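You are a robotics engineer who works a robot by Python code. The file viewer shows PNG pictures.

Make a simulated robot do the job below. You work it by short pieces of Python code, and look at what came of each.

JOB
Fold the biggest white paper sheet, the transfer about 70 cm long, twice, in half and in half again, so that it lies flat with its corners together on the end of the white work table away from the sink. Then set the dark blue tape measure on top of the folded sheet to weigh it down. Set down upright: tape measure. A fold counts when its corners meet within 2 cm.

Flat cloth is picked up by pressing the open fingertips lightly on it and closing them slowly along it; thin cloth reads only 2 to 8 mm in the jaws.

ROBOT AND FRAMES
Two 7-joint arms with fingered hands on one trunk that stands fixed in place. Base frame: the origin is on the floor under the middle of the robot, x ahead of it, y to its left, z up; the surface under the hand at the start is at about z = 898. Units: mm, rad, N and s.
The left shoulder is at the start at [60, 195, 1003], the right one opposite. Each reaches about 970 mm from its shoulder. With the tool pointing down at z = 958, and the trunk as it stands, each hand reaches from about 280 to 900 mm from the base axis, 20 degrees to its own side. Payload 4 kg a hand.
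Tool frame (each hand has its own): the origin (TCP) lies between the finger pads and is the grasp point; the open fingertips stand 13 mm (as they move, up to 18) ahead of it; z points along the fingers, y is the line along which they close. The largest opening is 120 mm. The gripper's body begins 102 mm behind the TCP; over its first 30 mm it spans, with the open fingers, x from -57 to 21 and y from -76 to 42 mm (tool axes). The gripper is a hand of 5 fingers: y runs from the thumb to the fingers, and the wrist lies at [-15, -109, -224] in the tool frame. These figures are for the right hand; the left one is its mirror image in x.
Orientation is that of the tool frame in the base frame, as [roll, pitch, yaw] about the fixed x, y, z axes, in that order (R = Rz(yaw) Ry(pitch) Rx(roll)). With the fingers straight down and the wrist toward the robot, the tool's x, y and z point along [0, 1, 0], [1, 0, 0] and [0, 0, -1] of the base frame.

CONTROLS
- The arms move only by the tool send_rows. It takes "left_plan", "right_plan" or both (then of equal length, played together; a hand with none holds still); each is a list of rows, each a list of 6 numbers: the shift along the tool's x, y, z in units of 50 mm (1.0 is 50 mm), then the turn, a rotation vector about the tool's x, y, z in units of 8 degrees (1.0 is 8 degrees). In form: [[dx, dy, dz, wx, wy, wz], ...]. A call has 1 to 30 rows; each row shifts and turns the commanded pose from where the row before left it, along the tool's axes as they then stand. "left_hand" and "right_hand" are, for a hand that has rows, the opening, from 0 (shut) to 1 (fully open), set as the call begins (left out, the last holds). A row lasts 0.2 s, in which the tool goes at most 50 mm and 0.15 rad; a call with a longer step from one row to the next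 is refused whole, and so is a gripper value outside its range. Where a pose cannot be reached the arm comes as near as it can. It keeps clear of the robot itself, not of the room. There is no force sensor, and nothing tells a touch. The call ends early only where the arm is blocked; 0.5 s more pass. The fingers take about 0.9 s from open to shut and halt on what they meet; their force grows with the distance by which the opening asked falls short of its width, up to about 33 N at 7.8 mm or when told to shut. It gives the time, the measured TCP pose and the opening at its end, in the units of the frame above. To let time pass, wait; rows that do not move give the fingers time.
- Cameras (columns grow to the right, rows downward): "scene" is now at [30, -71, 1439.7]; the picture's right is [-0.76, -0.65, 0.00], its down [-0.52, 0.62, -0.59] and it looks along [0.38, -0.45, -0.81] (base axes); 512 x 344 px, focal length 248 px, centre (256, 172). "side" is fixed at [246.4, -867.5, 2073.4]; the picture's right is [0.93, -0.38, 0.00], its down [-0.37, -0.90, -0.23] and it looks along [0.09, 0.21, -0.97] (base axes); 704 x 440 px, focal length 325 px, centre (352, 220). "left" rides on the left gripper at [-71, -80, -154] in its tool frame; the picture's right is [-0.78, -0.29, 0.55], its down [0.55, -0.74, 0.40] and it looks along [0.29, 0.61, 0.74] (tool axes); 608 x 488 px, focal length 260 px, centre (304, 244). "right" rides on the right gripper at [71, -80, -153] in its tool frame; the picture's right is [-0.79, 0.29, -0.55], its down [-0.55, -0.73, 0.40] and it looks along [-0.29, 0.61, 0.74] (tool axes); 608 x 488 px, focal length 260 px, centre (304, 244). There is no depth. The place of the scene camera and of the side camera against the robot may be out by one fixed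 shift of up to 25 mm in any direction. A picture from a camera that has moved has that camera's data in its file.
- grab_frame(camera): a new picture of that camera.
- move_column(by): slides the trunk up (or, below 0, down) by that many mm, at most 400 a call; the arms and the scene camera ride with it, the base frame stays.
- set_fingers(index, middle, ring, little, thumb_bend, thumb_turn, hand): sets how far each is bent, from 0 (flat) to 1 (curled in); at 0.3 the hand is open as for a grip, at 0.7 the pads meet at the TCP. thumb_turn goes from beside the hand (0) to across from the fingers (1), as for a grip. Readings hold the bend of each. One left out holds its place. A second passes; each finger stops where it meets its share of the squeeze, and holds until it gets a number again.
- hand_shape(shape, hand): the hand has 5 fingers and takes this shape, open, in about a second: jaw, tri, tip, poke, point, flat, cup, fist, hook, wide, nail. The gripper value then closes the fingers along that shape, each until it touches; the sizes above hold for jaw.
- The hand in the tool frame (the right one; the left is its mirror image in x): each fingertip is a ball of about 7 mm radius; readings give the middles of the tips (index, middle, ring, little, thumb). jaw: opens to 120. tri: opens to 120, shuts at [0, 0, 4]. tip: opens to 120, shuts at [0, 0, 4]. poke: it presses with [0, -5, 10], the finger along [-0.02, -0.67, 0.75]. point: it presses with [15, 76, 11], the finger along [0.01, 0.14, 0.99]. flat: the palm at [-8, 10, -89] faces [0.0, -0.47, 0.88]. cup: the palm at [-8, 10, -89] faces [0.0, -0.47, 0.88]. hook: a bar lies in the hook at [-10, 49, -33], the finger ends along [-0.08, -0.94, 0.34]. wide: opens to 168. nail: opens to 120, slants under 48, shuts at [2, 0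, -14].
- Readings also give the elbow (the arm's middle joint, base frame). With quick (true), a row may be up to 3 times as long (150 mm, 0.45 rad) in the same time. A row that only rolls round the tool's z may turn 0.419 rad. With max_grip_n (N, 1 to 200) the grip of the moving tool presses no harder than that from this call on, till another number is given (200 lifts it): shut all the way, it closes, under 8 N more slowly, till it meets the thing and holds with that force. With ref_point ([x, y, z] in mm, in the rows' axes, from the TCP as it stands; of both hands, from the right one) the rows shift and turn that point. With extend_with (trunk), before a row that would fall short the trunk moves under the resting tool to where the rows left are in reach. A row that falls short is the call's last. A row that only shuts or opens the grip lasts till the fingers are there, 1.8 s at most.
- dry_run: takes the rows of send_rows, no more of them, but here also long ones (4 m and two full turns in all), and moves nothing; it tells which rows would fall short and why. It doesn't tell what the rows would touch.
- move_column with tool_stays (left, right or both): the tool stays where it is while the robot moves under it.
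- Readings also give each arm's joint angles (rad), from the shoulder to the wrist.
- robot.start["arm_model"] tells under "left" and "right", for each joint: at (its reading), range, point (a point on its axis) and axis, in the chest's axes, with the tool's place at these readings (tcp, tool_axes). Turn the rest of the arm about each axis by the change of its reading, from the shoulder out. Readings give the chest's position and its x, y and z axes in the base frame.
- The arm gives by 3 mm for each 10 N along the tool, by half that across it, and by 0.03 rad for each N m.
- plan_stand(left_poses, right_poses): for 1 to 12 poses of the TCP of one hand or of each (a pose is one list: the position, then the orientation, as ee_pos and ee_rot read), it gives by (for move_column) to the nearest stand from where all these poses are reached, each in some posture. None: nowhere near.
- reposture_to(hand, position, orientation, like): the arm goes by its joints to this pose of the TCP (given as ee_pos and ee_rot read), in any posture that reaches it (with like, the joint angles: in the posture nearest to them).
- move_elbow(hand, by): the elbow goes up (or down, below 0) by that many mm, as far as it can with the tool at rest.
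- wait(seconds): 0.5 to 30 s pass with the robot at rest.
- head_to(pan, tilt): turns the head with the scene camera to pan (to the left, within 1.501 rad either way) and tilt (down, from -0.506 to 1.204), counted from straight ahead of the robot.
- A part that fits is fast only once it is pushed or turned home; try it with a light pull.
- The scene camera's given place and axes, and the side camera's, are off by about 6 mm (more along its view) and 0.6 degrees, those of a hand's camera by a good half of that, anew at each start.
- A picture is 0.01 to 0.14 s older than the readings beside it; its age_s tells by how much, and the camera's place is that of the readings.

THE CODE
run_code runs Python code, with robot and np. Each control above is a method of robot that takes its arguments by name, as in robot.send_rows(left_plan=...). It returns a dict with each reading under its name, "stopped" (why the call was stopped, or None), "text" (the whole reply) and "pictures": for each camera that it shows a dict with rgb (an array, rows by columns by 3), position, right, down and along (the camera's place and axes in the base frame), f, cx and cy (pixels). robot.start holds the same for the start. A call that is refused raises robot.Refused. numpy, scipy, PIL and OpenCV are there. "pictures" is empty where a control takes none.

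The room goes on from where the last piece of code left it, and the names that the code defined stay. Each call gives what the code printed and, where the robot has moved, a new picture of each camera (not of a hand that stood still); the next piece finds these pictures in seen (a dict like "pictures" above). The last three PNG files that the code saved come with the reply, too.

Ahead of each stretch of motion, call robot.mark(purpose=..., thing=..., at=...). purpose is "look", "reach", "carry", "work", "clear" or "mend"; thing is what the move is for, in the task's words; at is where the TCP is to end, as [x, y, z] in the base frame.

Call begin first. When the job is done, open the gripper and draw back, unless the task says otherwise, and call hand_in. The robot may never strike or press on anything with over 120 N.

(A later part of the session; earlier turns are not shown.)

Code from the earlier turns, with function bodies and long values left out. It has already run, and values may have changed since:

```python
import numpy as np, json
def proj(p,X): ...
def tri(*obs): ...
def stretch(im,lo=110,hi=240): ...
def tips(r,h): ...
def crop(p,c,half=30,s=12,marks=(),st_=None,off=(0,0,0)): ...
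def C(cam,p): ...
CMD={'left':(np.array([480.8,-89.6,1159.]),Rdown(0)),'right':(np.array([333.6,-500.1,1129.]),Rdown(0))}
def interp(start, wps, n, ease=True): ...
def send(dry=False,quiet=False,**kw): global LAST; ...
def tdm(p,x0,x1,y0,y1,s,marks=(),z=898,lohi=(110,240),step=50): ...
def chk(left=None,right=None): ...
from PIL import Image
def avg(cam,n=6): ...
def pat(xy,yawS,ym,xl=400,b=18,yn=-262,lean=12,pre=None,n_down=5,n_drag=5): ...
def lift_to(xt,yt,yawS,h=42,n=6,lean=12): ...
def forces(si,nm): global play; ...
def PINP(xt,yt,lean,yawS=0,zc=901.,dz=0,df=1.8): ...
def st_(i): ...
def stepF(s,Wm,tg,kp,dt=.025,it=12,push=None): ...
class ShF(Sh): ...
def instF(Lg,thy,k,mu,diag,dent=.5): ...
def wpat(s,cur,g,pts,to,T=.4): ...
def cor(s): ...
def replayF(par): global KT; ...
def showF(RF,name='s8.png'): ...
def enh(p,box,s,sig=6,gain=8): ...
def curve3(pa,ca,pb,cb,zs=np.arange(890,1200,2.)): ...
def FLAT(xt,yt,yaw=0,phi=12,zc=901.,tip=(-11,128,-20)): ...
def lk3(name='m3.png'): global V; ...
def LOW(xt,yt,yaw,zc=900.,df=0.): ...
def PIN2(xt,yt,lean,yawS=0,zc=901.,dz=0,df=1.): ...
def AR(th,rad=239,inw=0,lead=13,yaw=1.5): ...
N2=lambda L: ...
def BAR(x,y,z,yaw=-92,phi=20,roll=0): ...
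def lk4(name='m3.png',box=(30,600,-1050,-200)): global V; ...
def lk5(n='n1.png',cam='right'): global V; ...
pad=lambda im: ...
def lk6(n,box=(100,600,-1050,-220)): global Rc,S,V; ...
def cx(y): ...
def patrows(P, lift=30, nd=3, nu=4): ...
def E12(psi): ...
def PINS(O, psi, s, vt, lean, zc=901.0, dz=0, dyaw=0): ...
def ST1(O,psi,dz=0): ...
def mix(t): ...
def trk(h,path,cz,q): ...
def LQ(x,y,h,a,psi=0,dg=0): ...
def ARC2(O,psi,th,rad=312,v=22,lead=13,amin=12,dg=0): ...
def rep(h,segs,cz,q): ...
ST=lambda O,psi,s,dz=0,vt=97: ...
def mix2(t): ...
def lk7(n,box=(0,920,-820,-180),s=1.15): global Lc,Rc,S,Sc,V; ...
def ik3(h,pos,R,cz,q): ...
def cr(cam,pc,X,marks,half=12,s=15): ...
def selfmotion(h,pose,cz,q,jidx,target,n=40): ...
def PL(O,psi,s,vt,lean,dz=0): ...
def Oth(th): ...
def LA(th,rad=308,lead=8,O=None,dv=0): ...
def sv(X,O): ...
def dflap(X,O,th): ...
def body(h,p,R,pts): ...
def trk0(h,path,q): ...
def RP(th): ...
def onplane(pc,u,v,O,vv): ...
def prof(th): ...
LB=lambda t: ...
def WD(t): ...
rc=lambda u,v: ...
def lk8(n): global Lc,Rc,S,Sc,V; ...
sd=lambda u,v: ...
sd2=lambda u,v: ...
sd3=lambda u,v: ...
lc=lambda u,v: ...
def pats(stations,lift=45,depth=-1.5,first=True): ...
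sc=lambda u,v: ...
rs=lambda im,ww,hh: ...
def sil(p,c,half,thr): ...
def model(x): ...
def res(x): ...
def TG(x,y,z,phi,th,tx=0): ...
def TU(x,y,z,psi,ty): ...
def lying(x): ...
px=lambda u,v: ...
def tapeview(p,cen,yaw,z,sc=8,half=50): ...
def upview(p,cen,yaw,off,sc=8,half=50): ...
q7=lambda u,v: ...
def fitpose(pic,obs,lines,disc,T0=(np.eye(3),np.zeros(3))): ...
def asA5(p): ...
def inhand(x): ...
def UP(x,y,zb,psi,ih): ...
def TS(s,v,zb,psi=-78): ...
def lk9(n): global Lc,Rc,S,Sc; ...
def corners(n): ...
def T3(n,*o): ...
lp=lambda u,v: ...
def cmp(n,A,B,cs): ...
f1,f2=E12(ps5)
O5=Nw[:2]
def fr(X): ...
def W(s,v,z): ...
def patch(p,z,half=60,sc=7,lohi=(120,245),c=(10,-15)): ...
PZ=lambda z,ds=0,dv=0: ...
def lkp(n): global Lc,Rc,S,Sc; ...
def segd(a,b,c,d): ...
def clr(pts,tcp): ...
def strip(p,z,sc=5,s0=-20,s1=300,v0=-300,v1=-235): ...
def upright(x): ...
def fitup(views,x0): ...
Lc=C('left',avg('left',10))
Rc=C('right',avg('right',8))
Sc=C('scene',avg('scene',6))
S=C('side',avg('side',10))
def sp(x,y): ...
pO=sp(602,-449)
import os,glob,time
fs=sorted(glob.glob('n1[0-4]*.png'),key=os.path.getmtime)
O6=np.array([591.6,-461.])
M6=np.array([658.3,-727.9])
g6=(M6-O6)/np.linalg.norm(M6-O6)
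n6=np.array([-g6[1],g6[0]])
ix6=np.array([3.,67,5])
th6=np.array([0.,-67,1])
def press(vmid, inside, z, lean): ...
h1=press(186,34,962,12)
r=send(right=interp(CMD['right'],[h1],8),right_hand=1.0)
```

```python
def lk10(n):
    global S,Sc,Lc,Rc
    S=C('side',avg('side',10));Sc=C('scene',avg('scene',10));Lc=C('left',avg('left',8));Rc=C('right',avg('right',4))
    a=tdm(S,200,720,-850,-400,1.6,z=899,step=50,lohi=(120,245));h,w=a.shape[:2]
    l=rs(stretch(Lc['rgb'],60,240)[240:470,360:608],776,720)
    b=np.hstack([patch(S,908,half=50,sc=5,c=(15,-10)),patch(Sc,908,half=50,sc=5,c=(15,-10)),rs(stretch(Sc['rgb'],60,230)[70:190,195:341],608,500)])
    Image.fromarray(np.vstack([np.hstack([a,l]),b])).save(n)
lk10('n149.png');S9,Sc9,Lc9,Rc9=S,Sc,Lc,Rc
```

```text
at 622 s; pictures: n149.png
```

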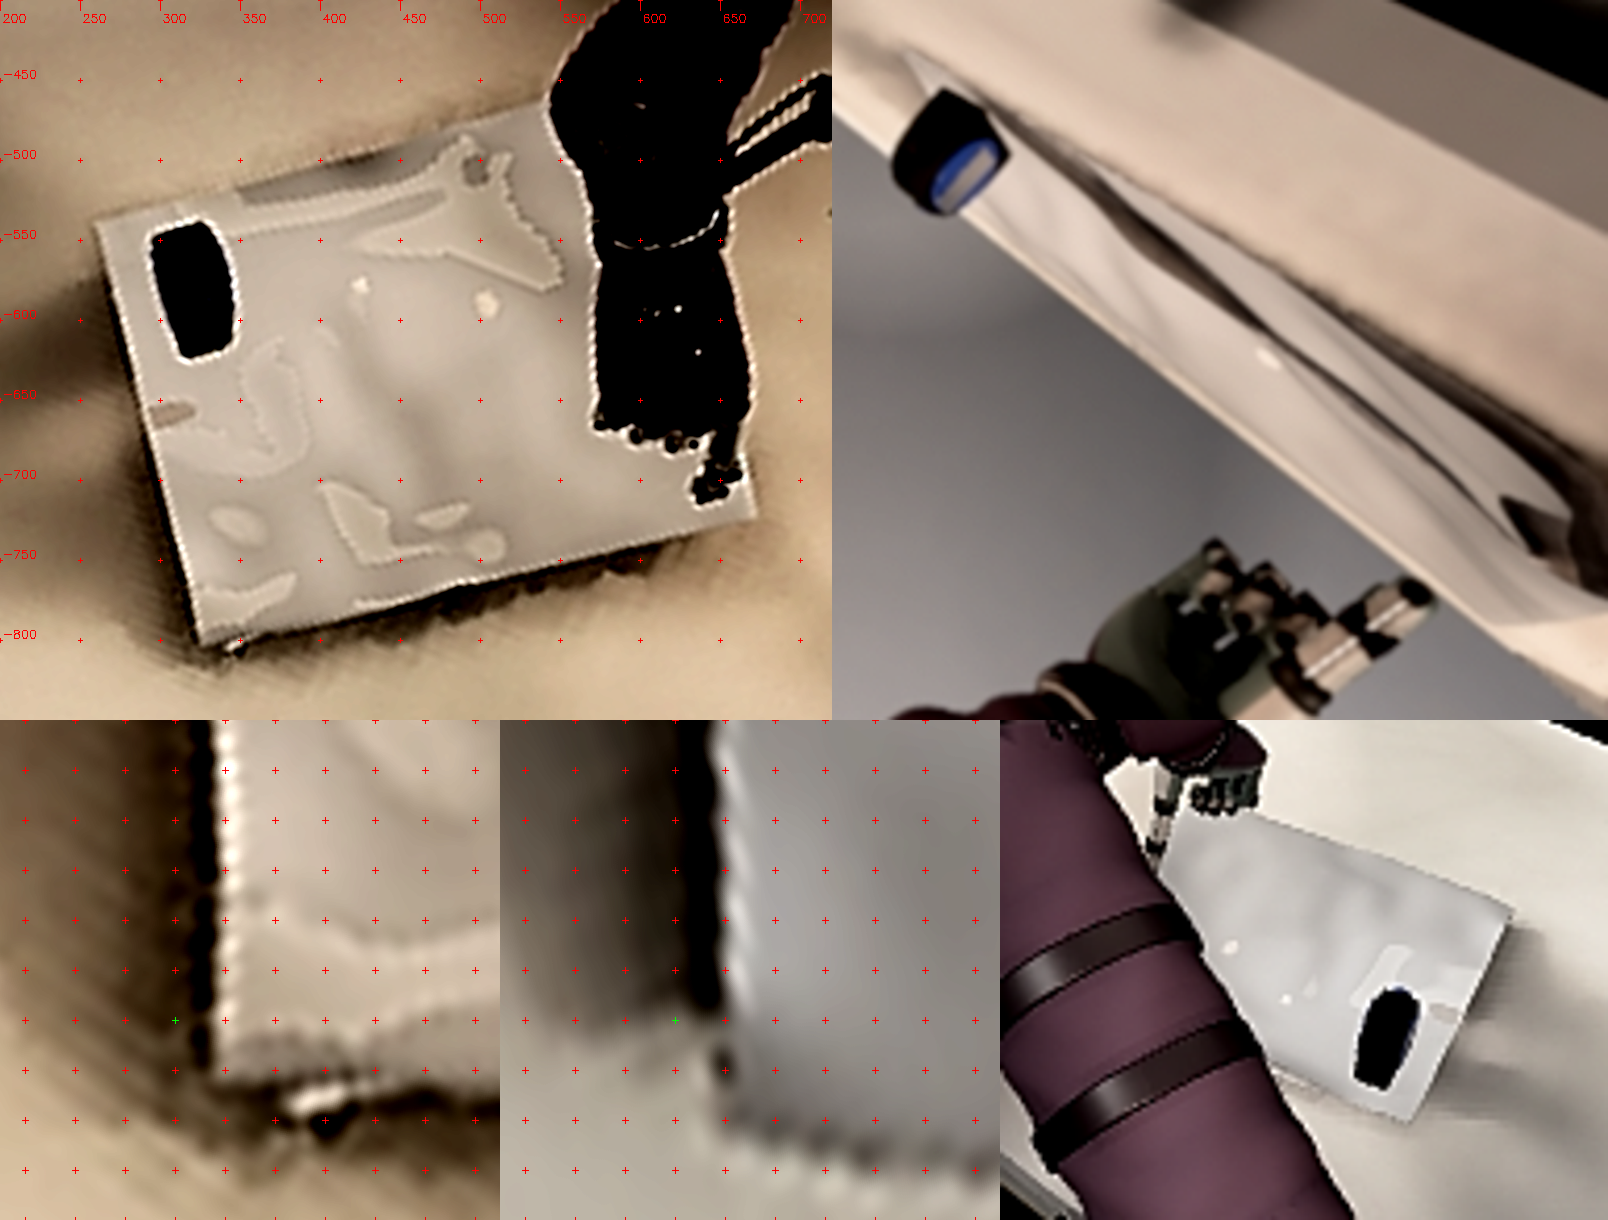

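```python
ix6=np.array([0.4,66.9,5.]);th6=np.array([0.3,-66.2,1.7])
a1=press(186,34,946,12);p1=press(186,29,901,12)
r=send(right=interp(CMD['right'],[a1,p1],7)+[p1]);print(tips(r,'right')[[0,4]],r['right_fingertips'])
lk10('n150.png')
```

```text
t 623.9 stopped None chest 1169.0
right [ 608.1 -648.6  909.7] err [ 0.6 -0.3  5.5] rot [0.1 0.3 0.2] w 113.8 elbow [373.8, -284.6, 1310.0]
[[ 624.6 -712.9  906.2]
 [ 593.9 -582.2  908.2]] [[0.0, 66.3, 5.1], [-9.0, -7.3, -56.1], [-24.3, -10.4, -66.5], [-37.2, -10.1, -73.4], [1.6, -67.9, 0.4]]
at 624 s; pictures: scene, right, side, n150.png
```

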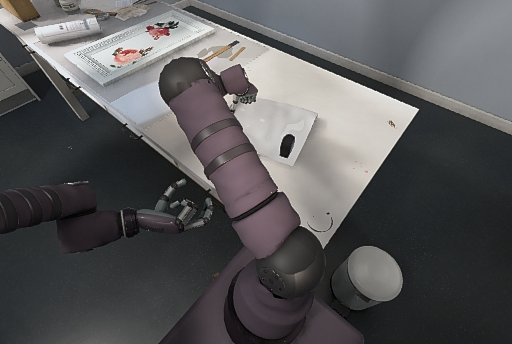

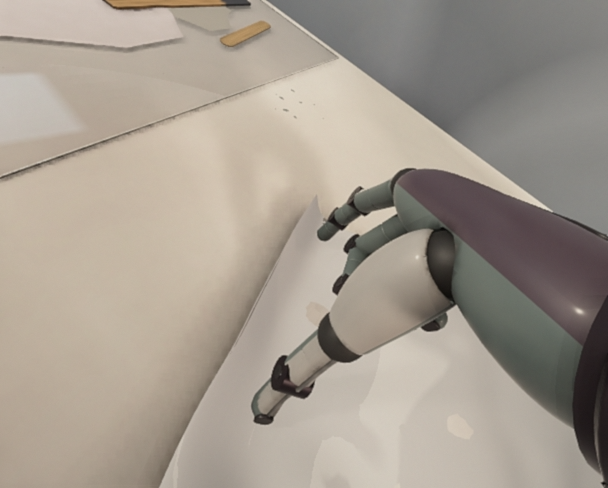

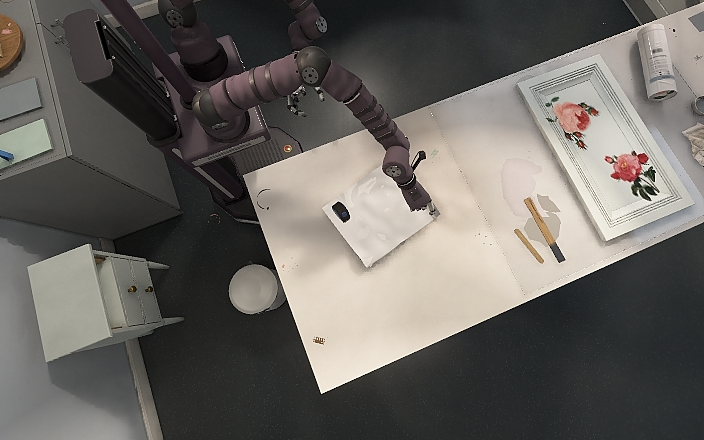

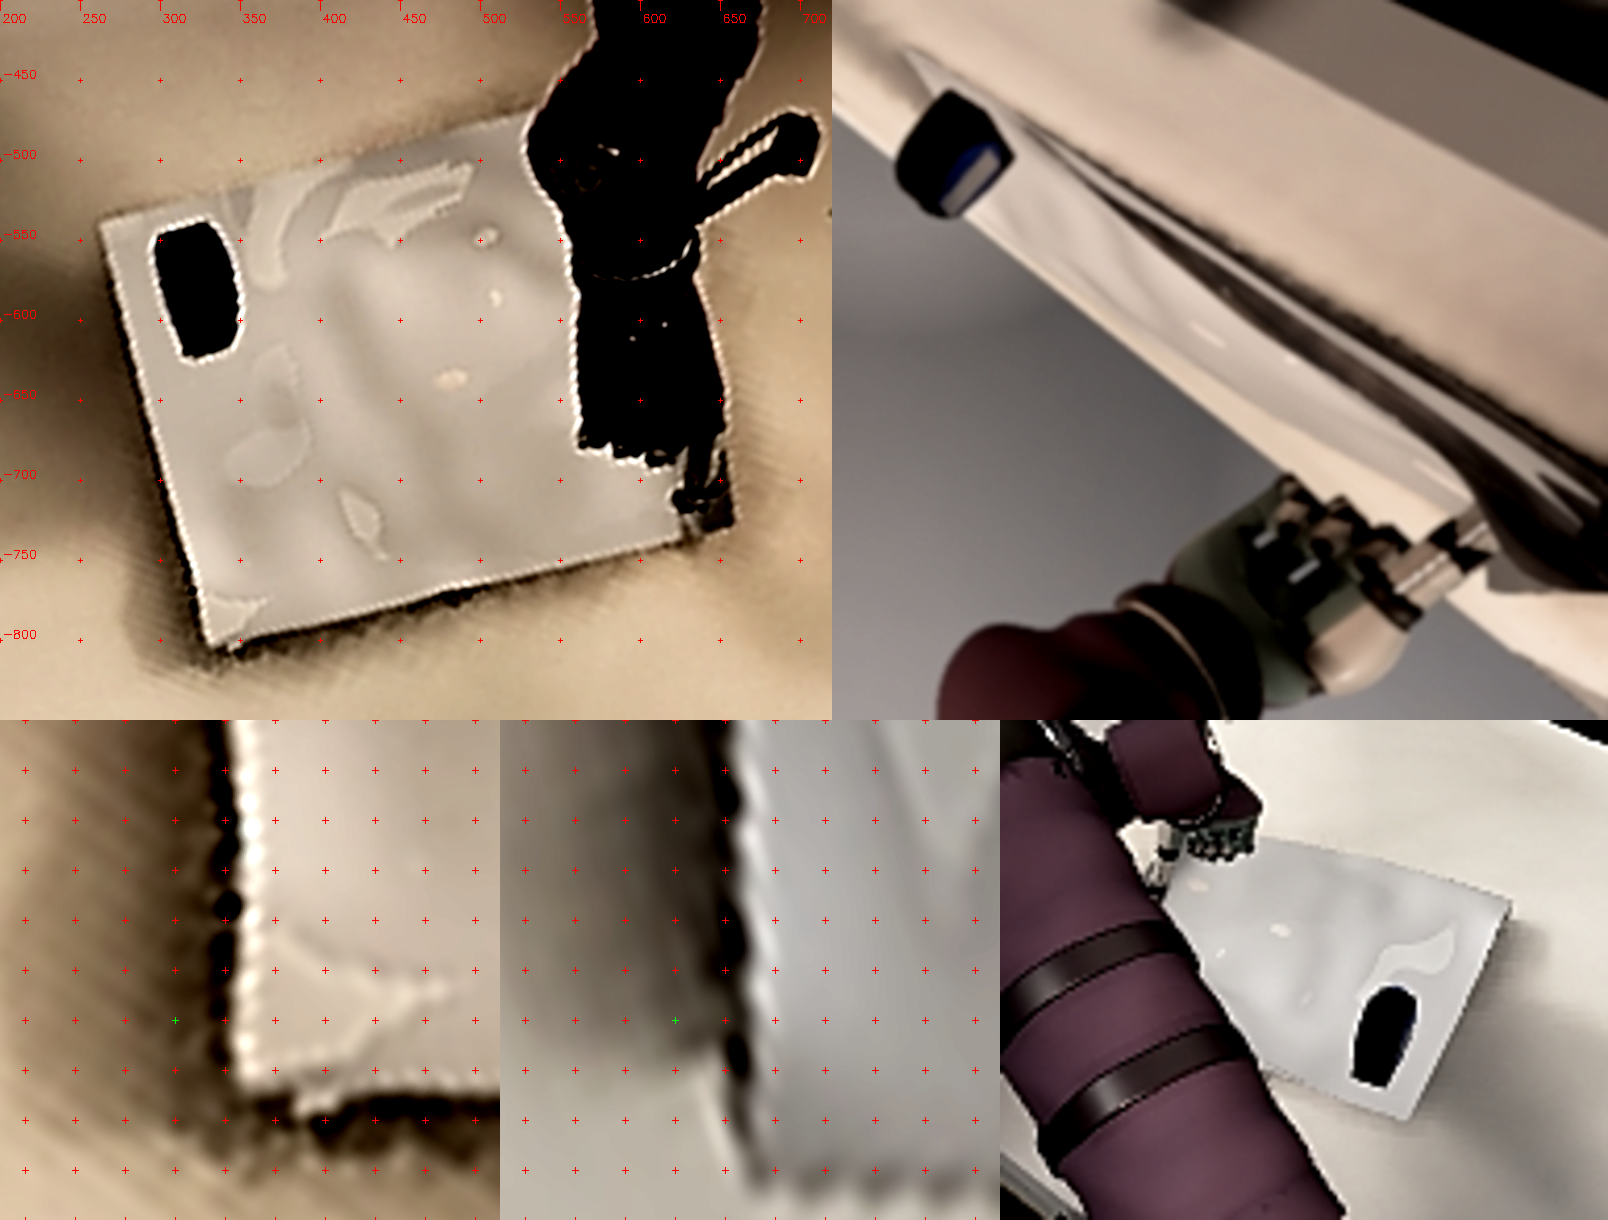

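```python
u1=press(186,30,950,12);h2=press(90,34,958,12)
robot.mark(purpose='work',thing='second fold of the paper sheet (press its near half flat)',at=[float(v) for v in press(90,29,901,12)[0]])
r=send(right=interp(CMD['right'],[u1],4)+interp(u1,[press(160,31,962,12),h2],4));print(tips(r,'right')[[0,4]])
lk10('n151.png');Image.fromarray(rs(stretch(Rc['rgb'],40,240),1216,976)).save('n152.png')
```

```text
t 626.3 stopped None chest 1166.6
right [ 580.4 -555.7  960.2] err [ 1.1  0.7 -1. ] rot [0.2 0.  0.1] w 113.1 elbow [346.6, -195.7, 1374.1]
[[ 597.2 -621.   957.1]
 [ 564.8 -490.6  957.5]]
at 631 s; pictures: scene, right, side, n151.png, n152.png
```

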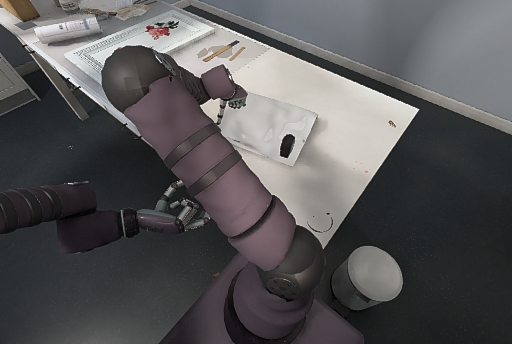

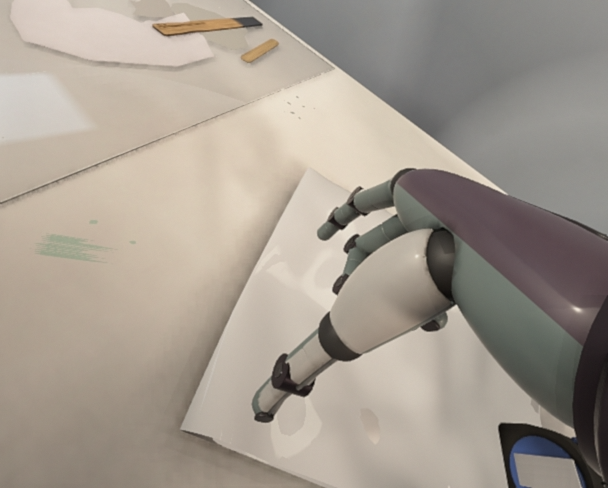

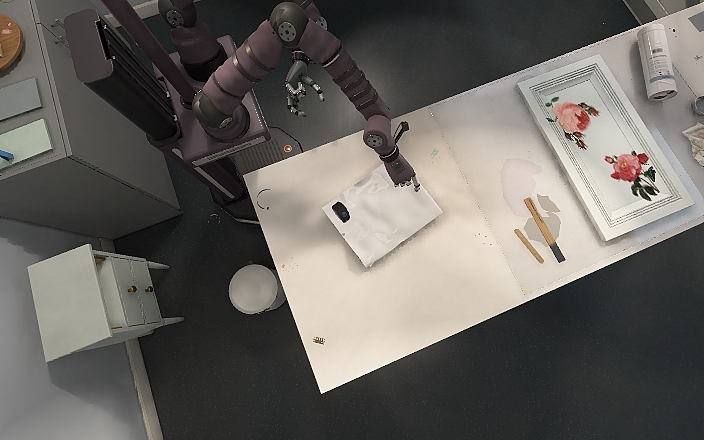

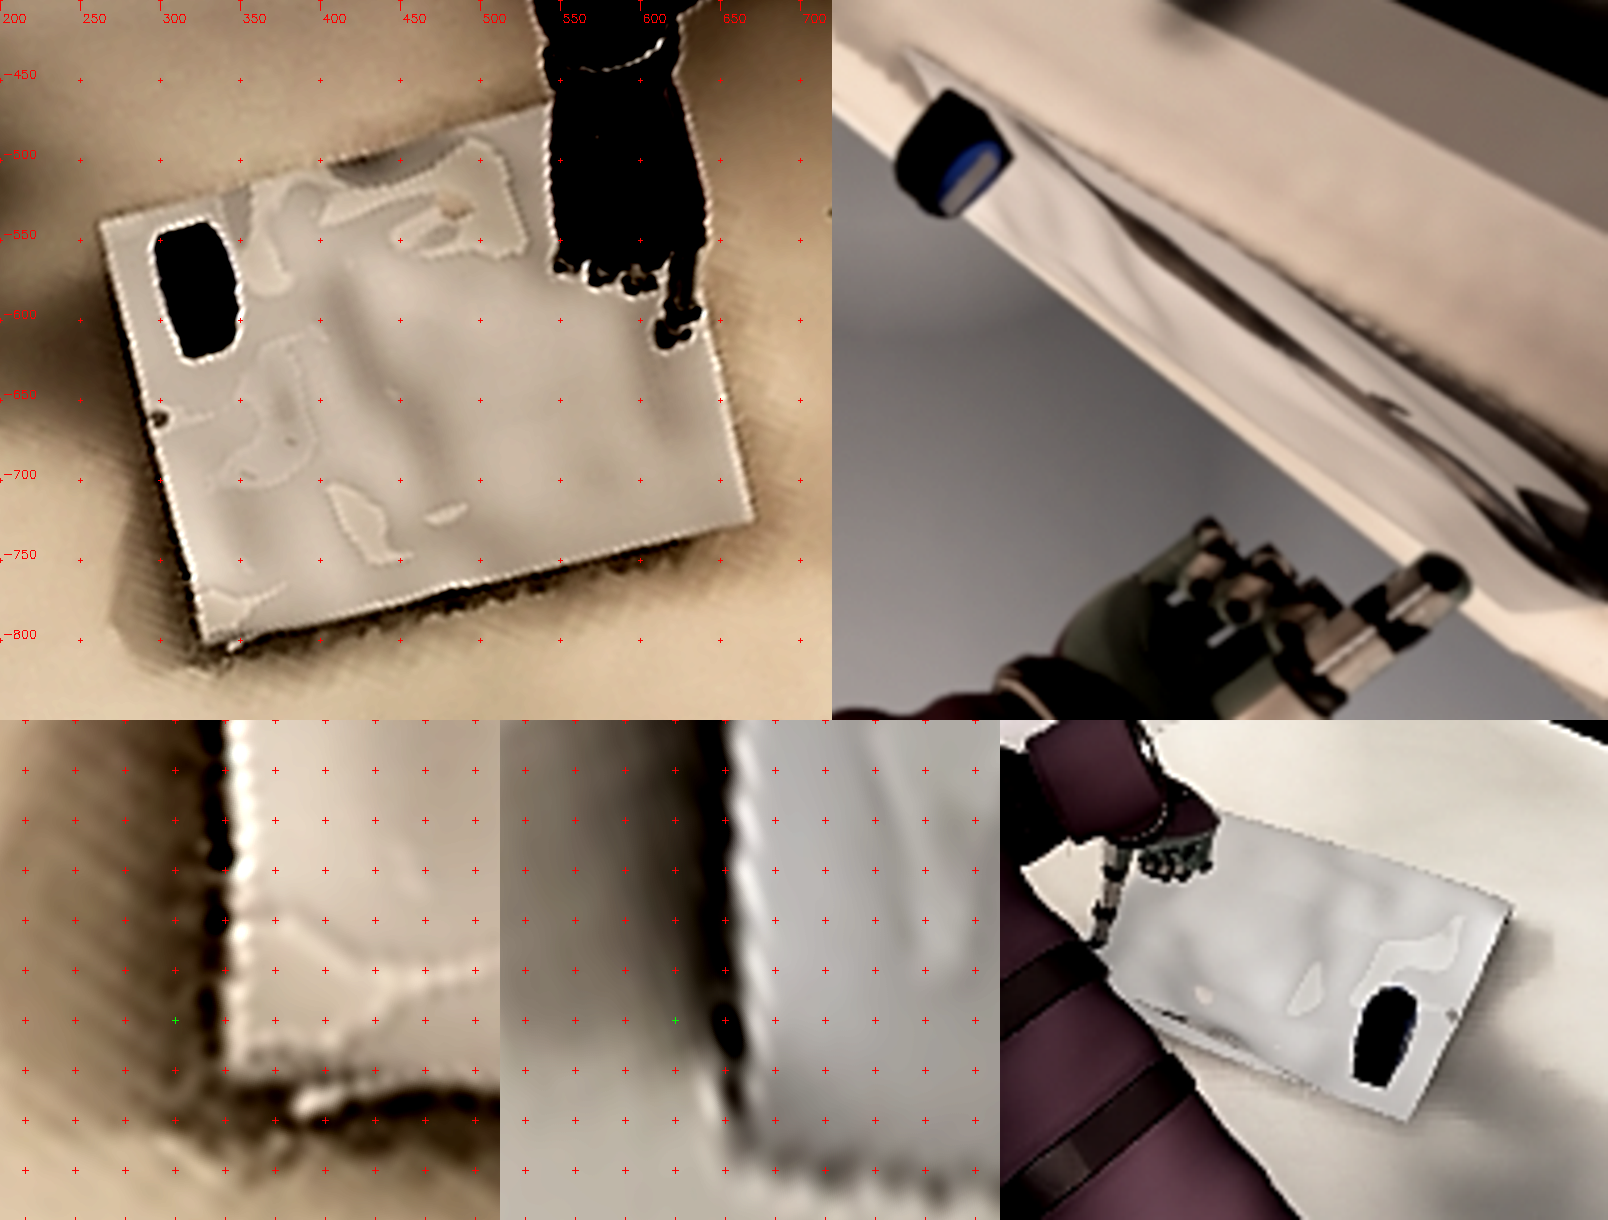

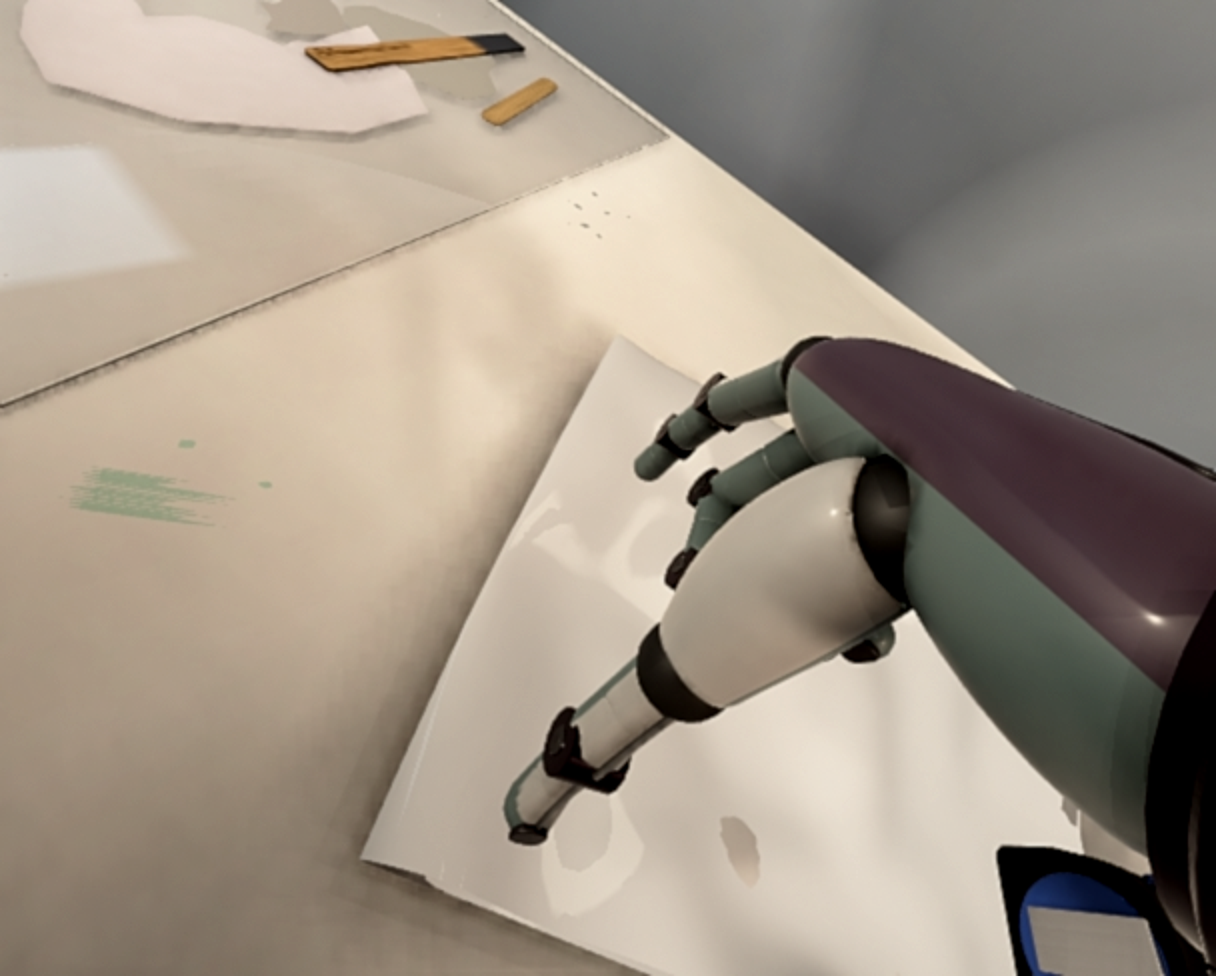

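```python
def pp(p,a,b,z=908): return proj(p,np.r_[O5+a*f1+b*f2,z])
for nm,(s_,c_,sv_,cv_) in {'before':(S9,Sc9,(7.5,12),(8,23)),'now':(S,Sc,(10,12),(12,28))}.items():
    X,e=tri((s_,*pp(s_,*sv_)),(c_,*pp(c_,*cv_)));print(nm,'N',X,fr(X),e)
print('M',tri((S,*proj(S,np.array([672,-725,899.]))),(Rc,308.3,167.5)))
print('O',tri((Lc,*(360+(1600-832)/776*248,240+595/720*230)),(Rc,180,429.5)))
Image.fromarray(np.vstack([np.hstack([crop(Sc9,(314,120),14,28,st_='auto'),crop(Sc,(314,120),14,28,st_='auto')]),np.hstack([crop(S9,(368,264),14,28,st_='auto'),crop(S,(368,264),14,28,st_='auto')])])).save('n153.png')
```

```text
before N [ 323.4 -804.8  917.1] [ 6.6 12.3 18.1] [array([-0.,  0.]), array([-0., -0.])]
now N [ 326.  -804.3  921.2] [ 9.3 12.4 22.2] [array([ 0.1, -0.1]), array([0.1, 0. ])]
M (array([ 662. , -728. ,  924.2]), [array([-0.2,  0.1]), array([-0.3, -0.4])])
O (array([ 589.2, -462.8,  933. ]), [array([5.5, 3.7]), array([7.1, 1.6])])
at 631 s; pictures: n153.png
```

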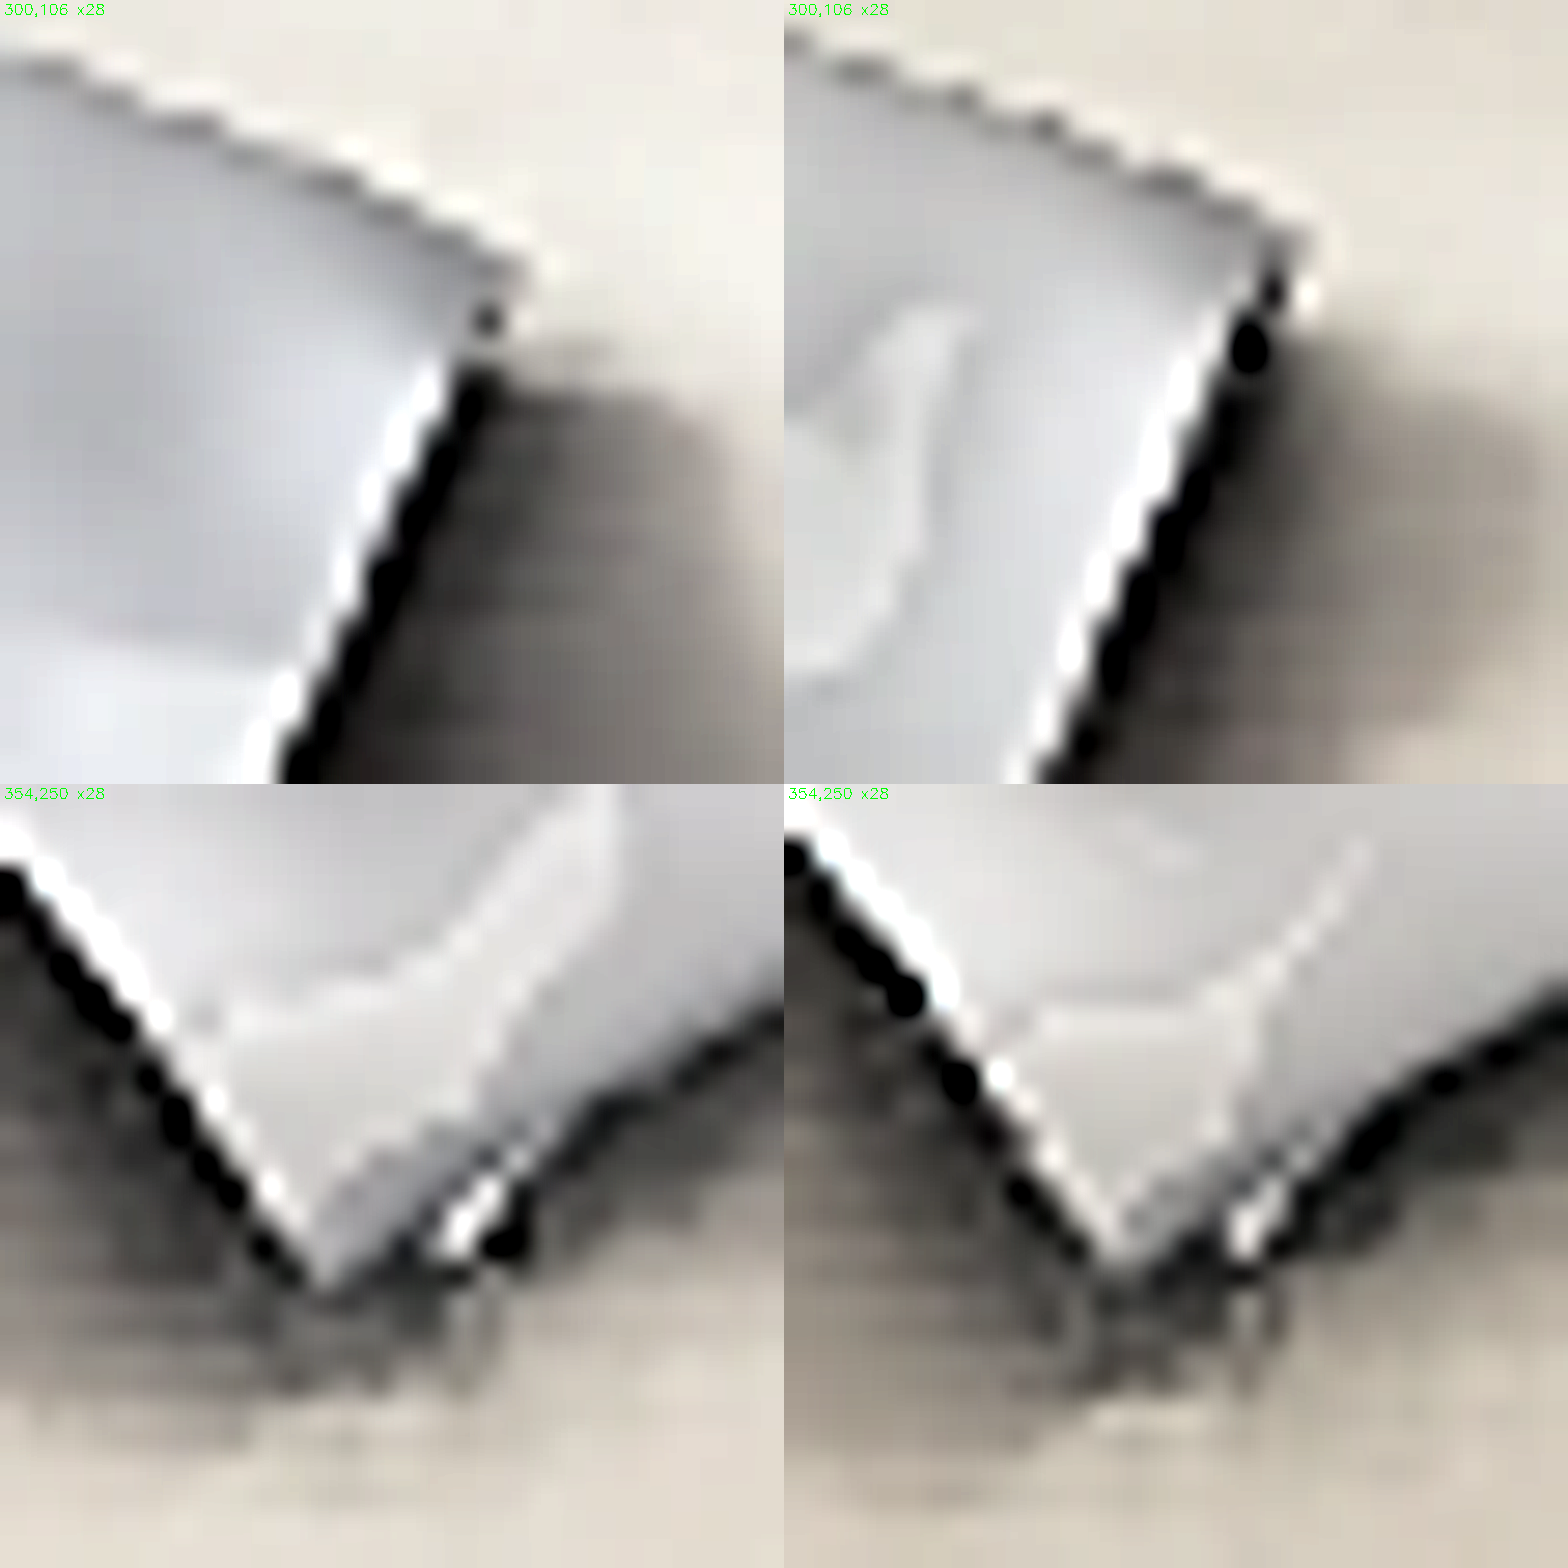

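```python
S10,Sc10,Lc10,Rc10=S,Sc,Lc,Rc
a2=press(90,34,943,12);p2=press(90,31,901,12);u2=press(90,31,955,12)
r=send(right=interp(CMD['right'],[a2,p2],6)+[p2]);print(tips(r,'right')[[0,4]])
lk10('n154.png')
```

```text
t 635.2 stopped None chest 1167.7
right [ 582.3 -555.7  909.9] err [ 0.1 -0.   5.7] rot [-0.2  0.3  0.3] w 113.8 elbow [370.5, -200.5, 1342.7]
[[ 597.  -619.4  907.2]
 [ 567.  -490.5  906.7]]
at 636 s; pictures: scene, right, side, n154.png
```

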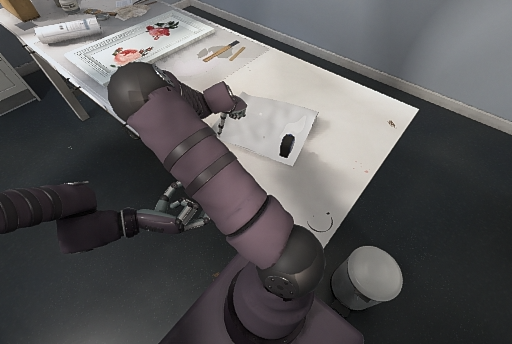

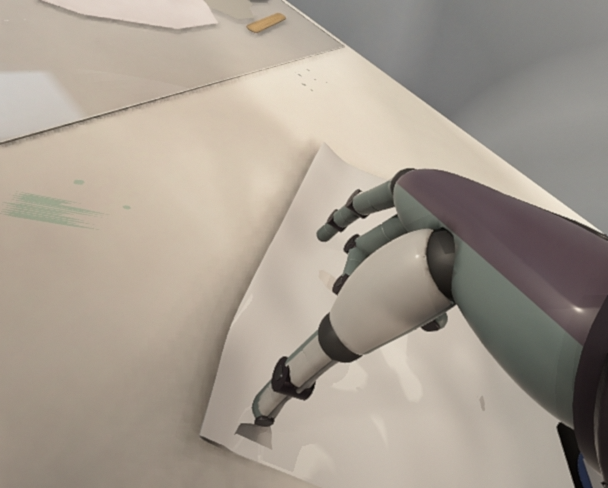

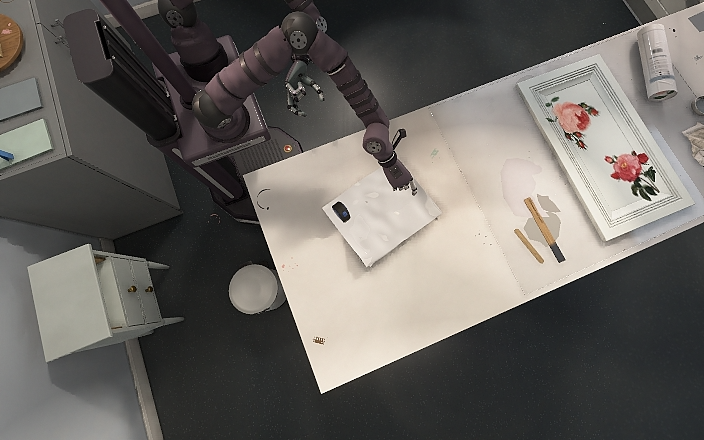

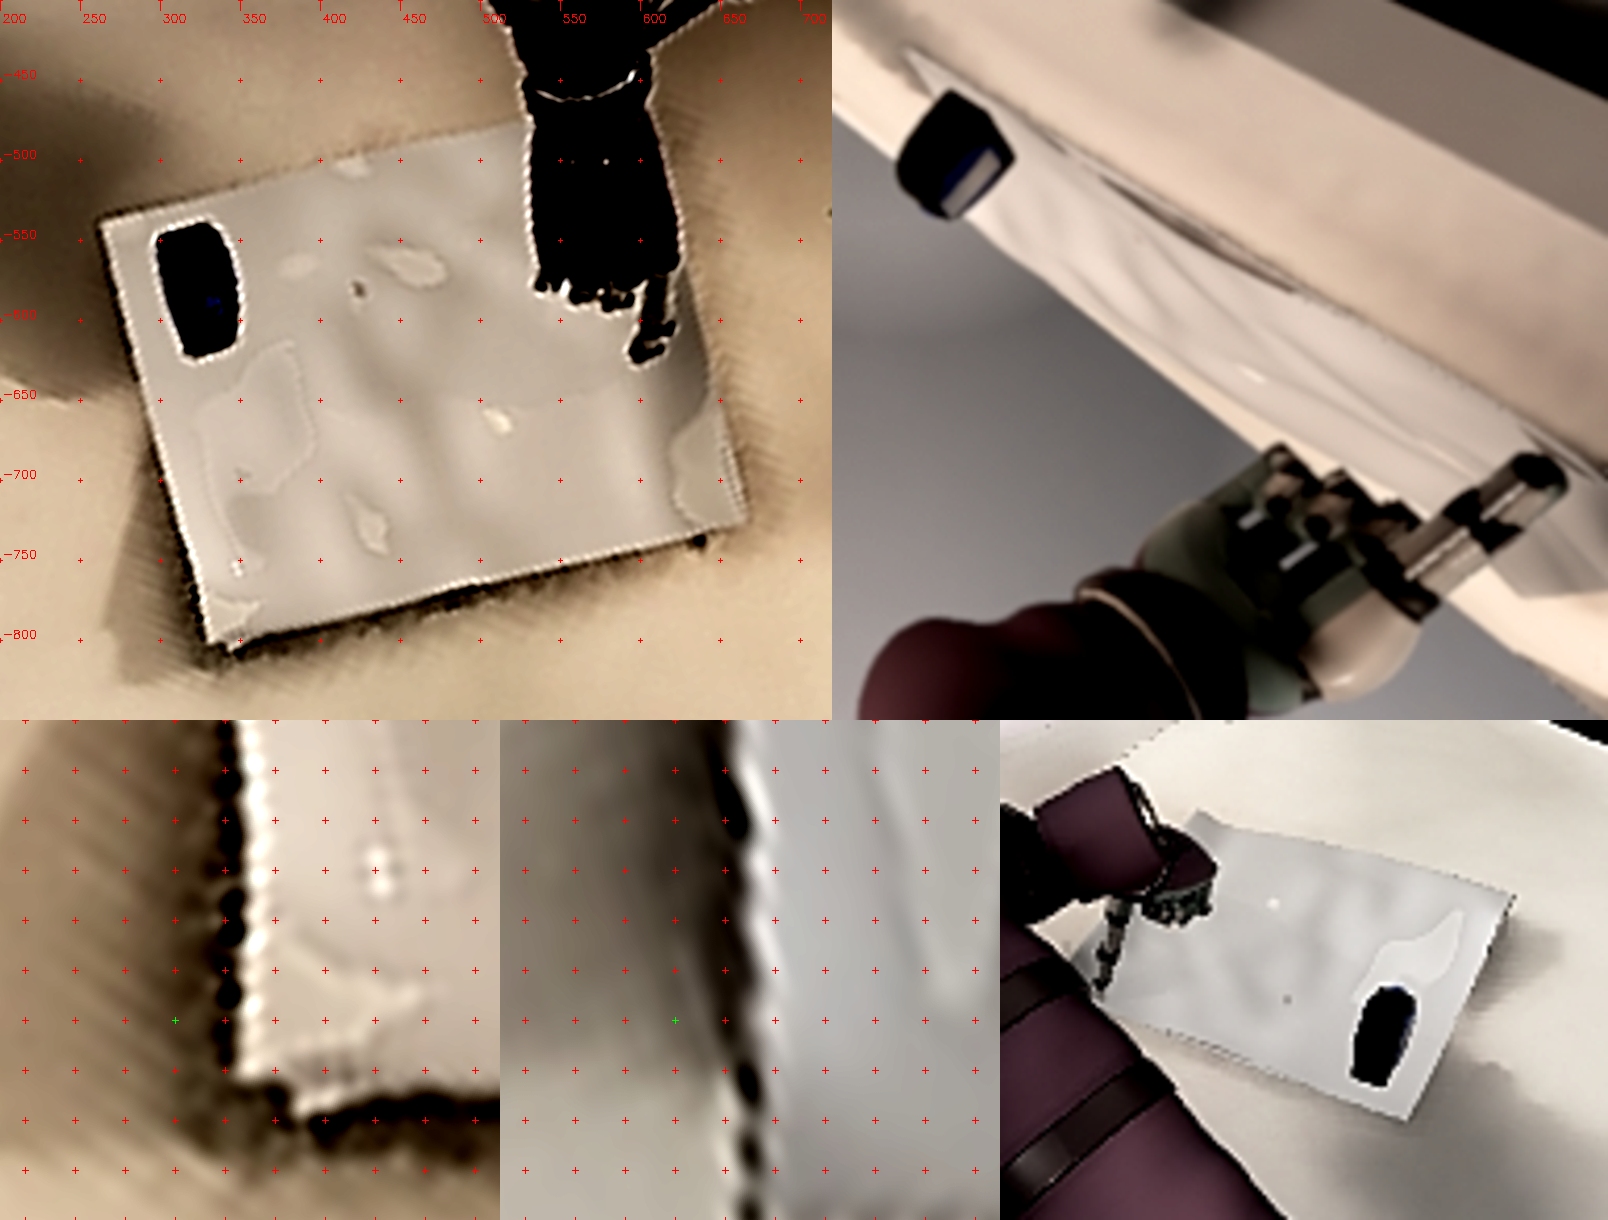

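```python
u2=press(90,31,950,12);u3=press(85,36,1000,12)
robot.mark(purpose='clear',thing='folded paper sheet',at=[float(v) for v in u3[0]])
r=send(right=interp(CMD['right'],[u2,u3],6))
lk10('n155.png');Image.fromarray(rs(stretch(Rc['rgb'],40,240),1216,976)).save('n156.png')
```

```text
t 637.2 stopped None chest 1168.1
right [ 576.6 -551.4 1004.5] err [0.4 0.6 1.3] rot [ 0.3 -0.   0.2] w 110.5 elbow [328.5, -184.6, 1398.3]
at 642 s; pictures: scene, right, side, n155.png, n156.png
```

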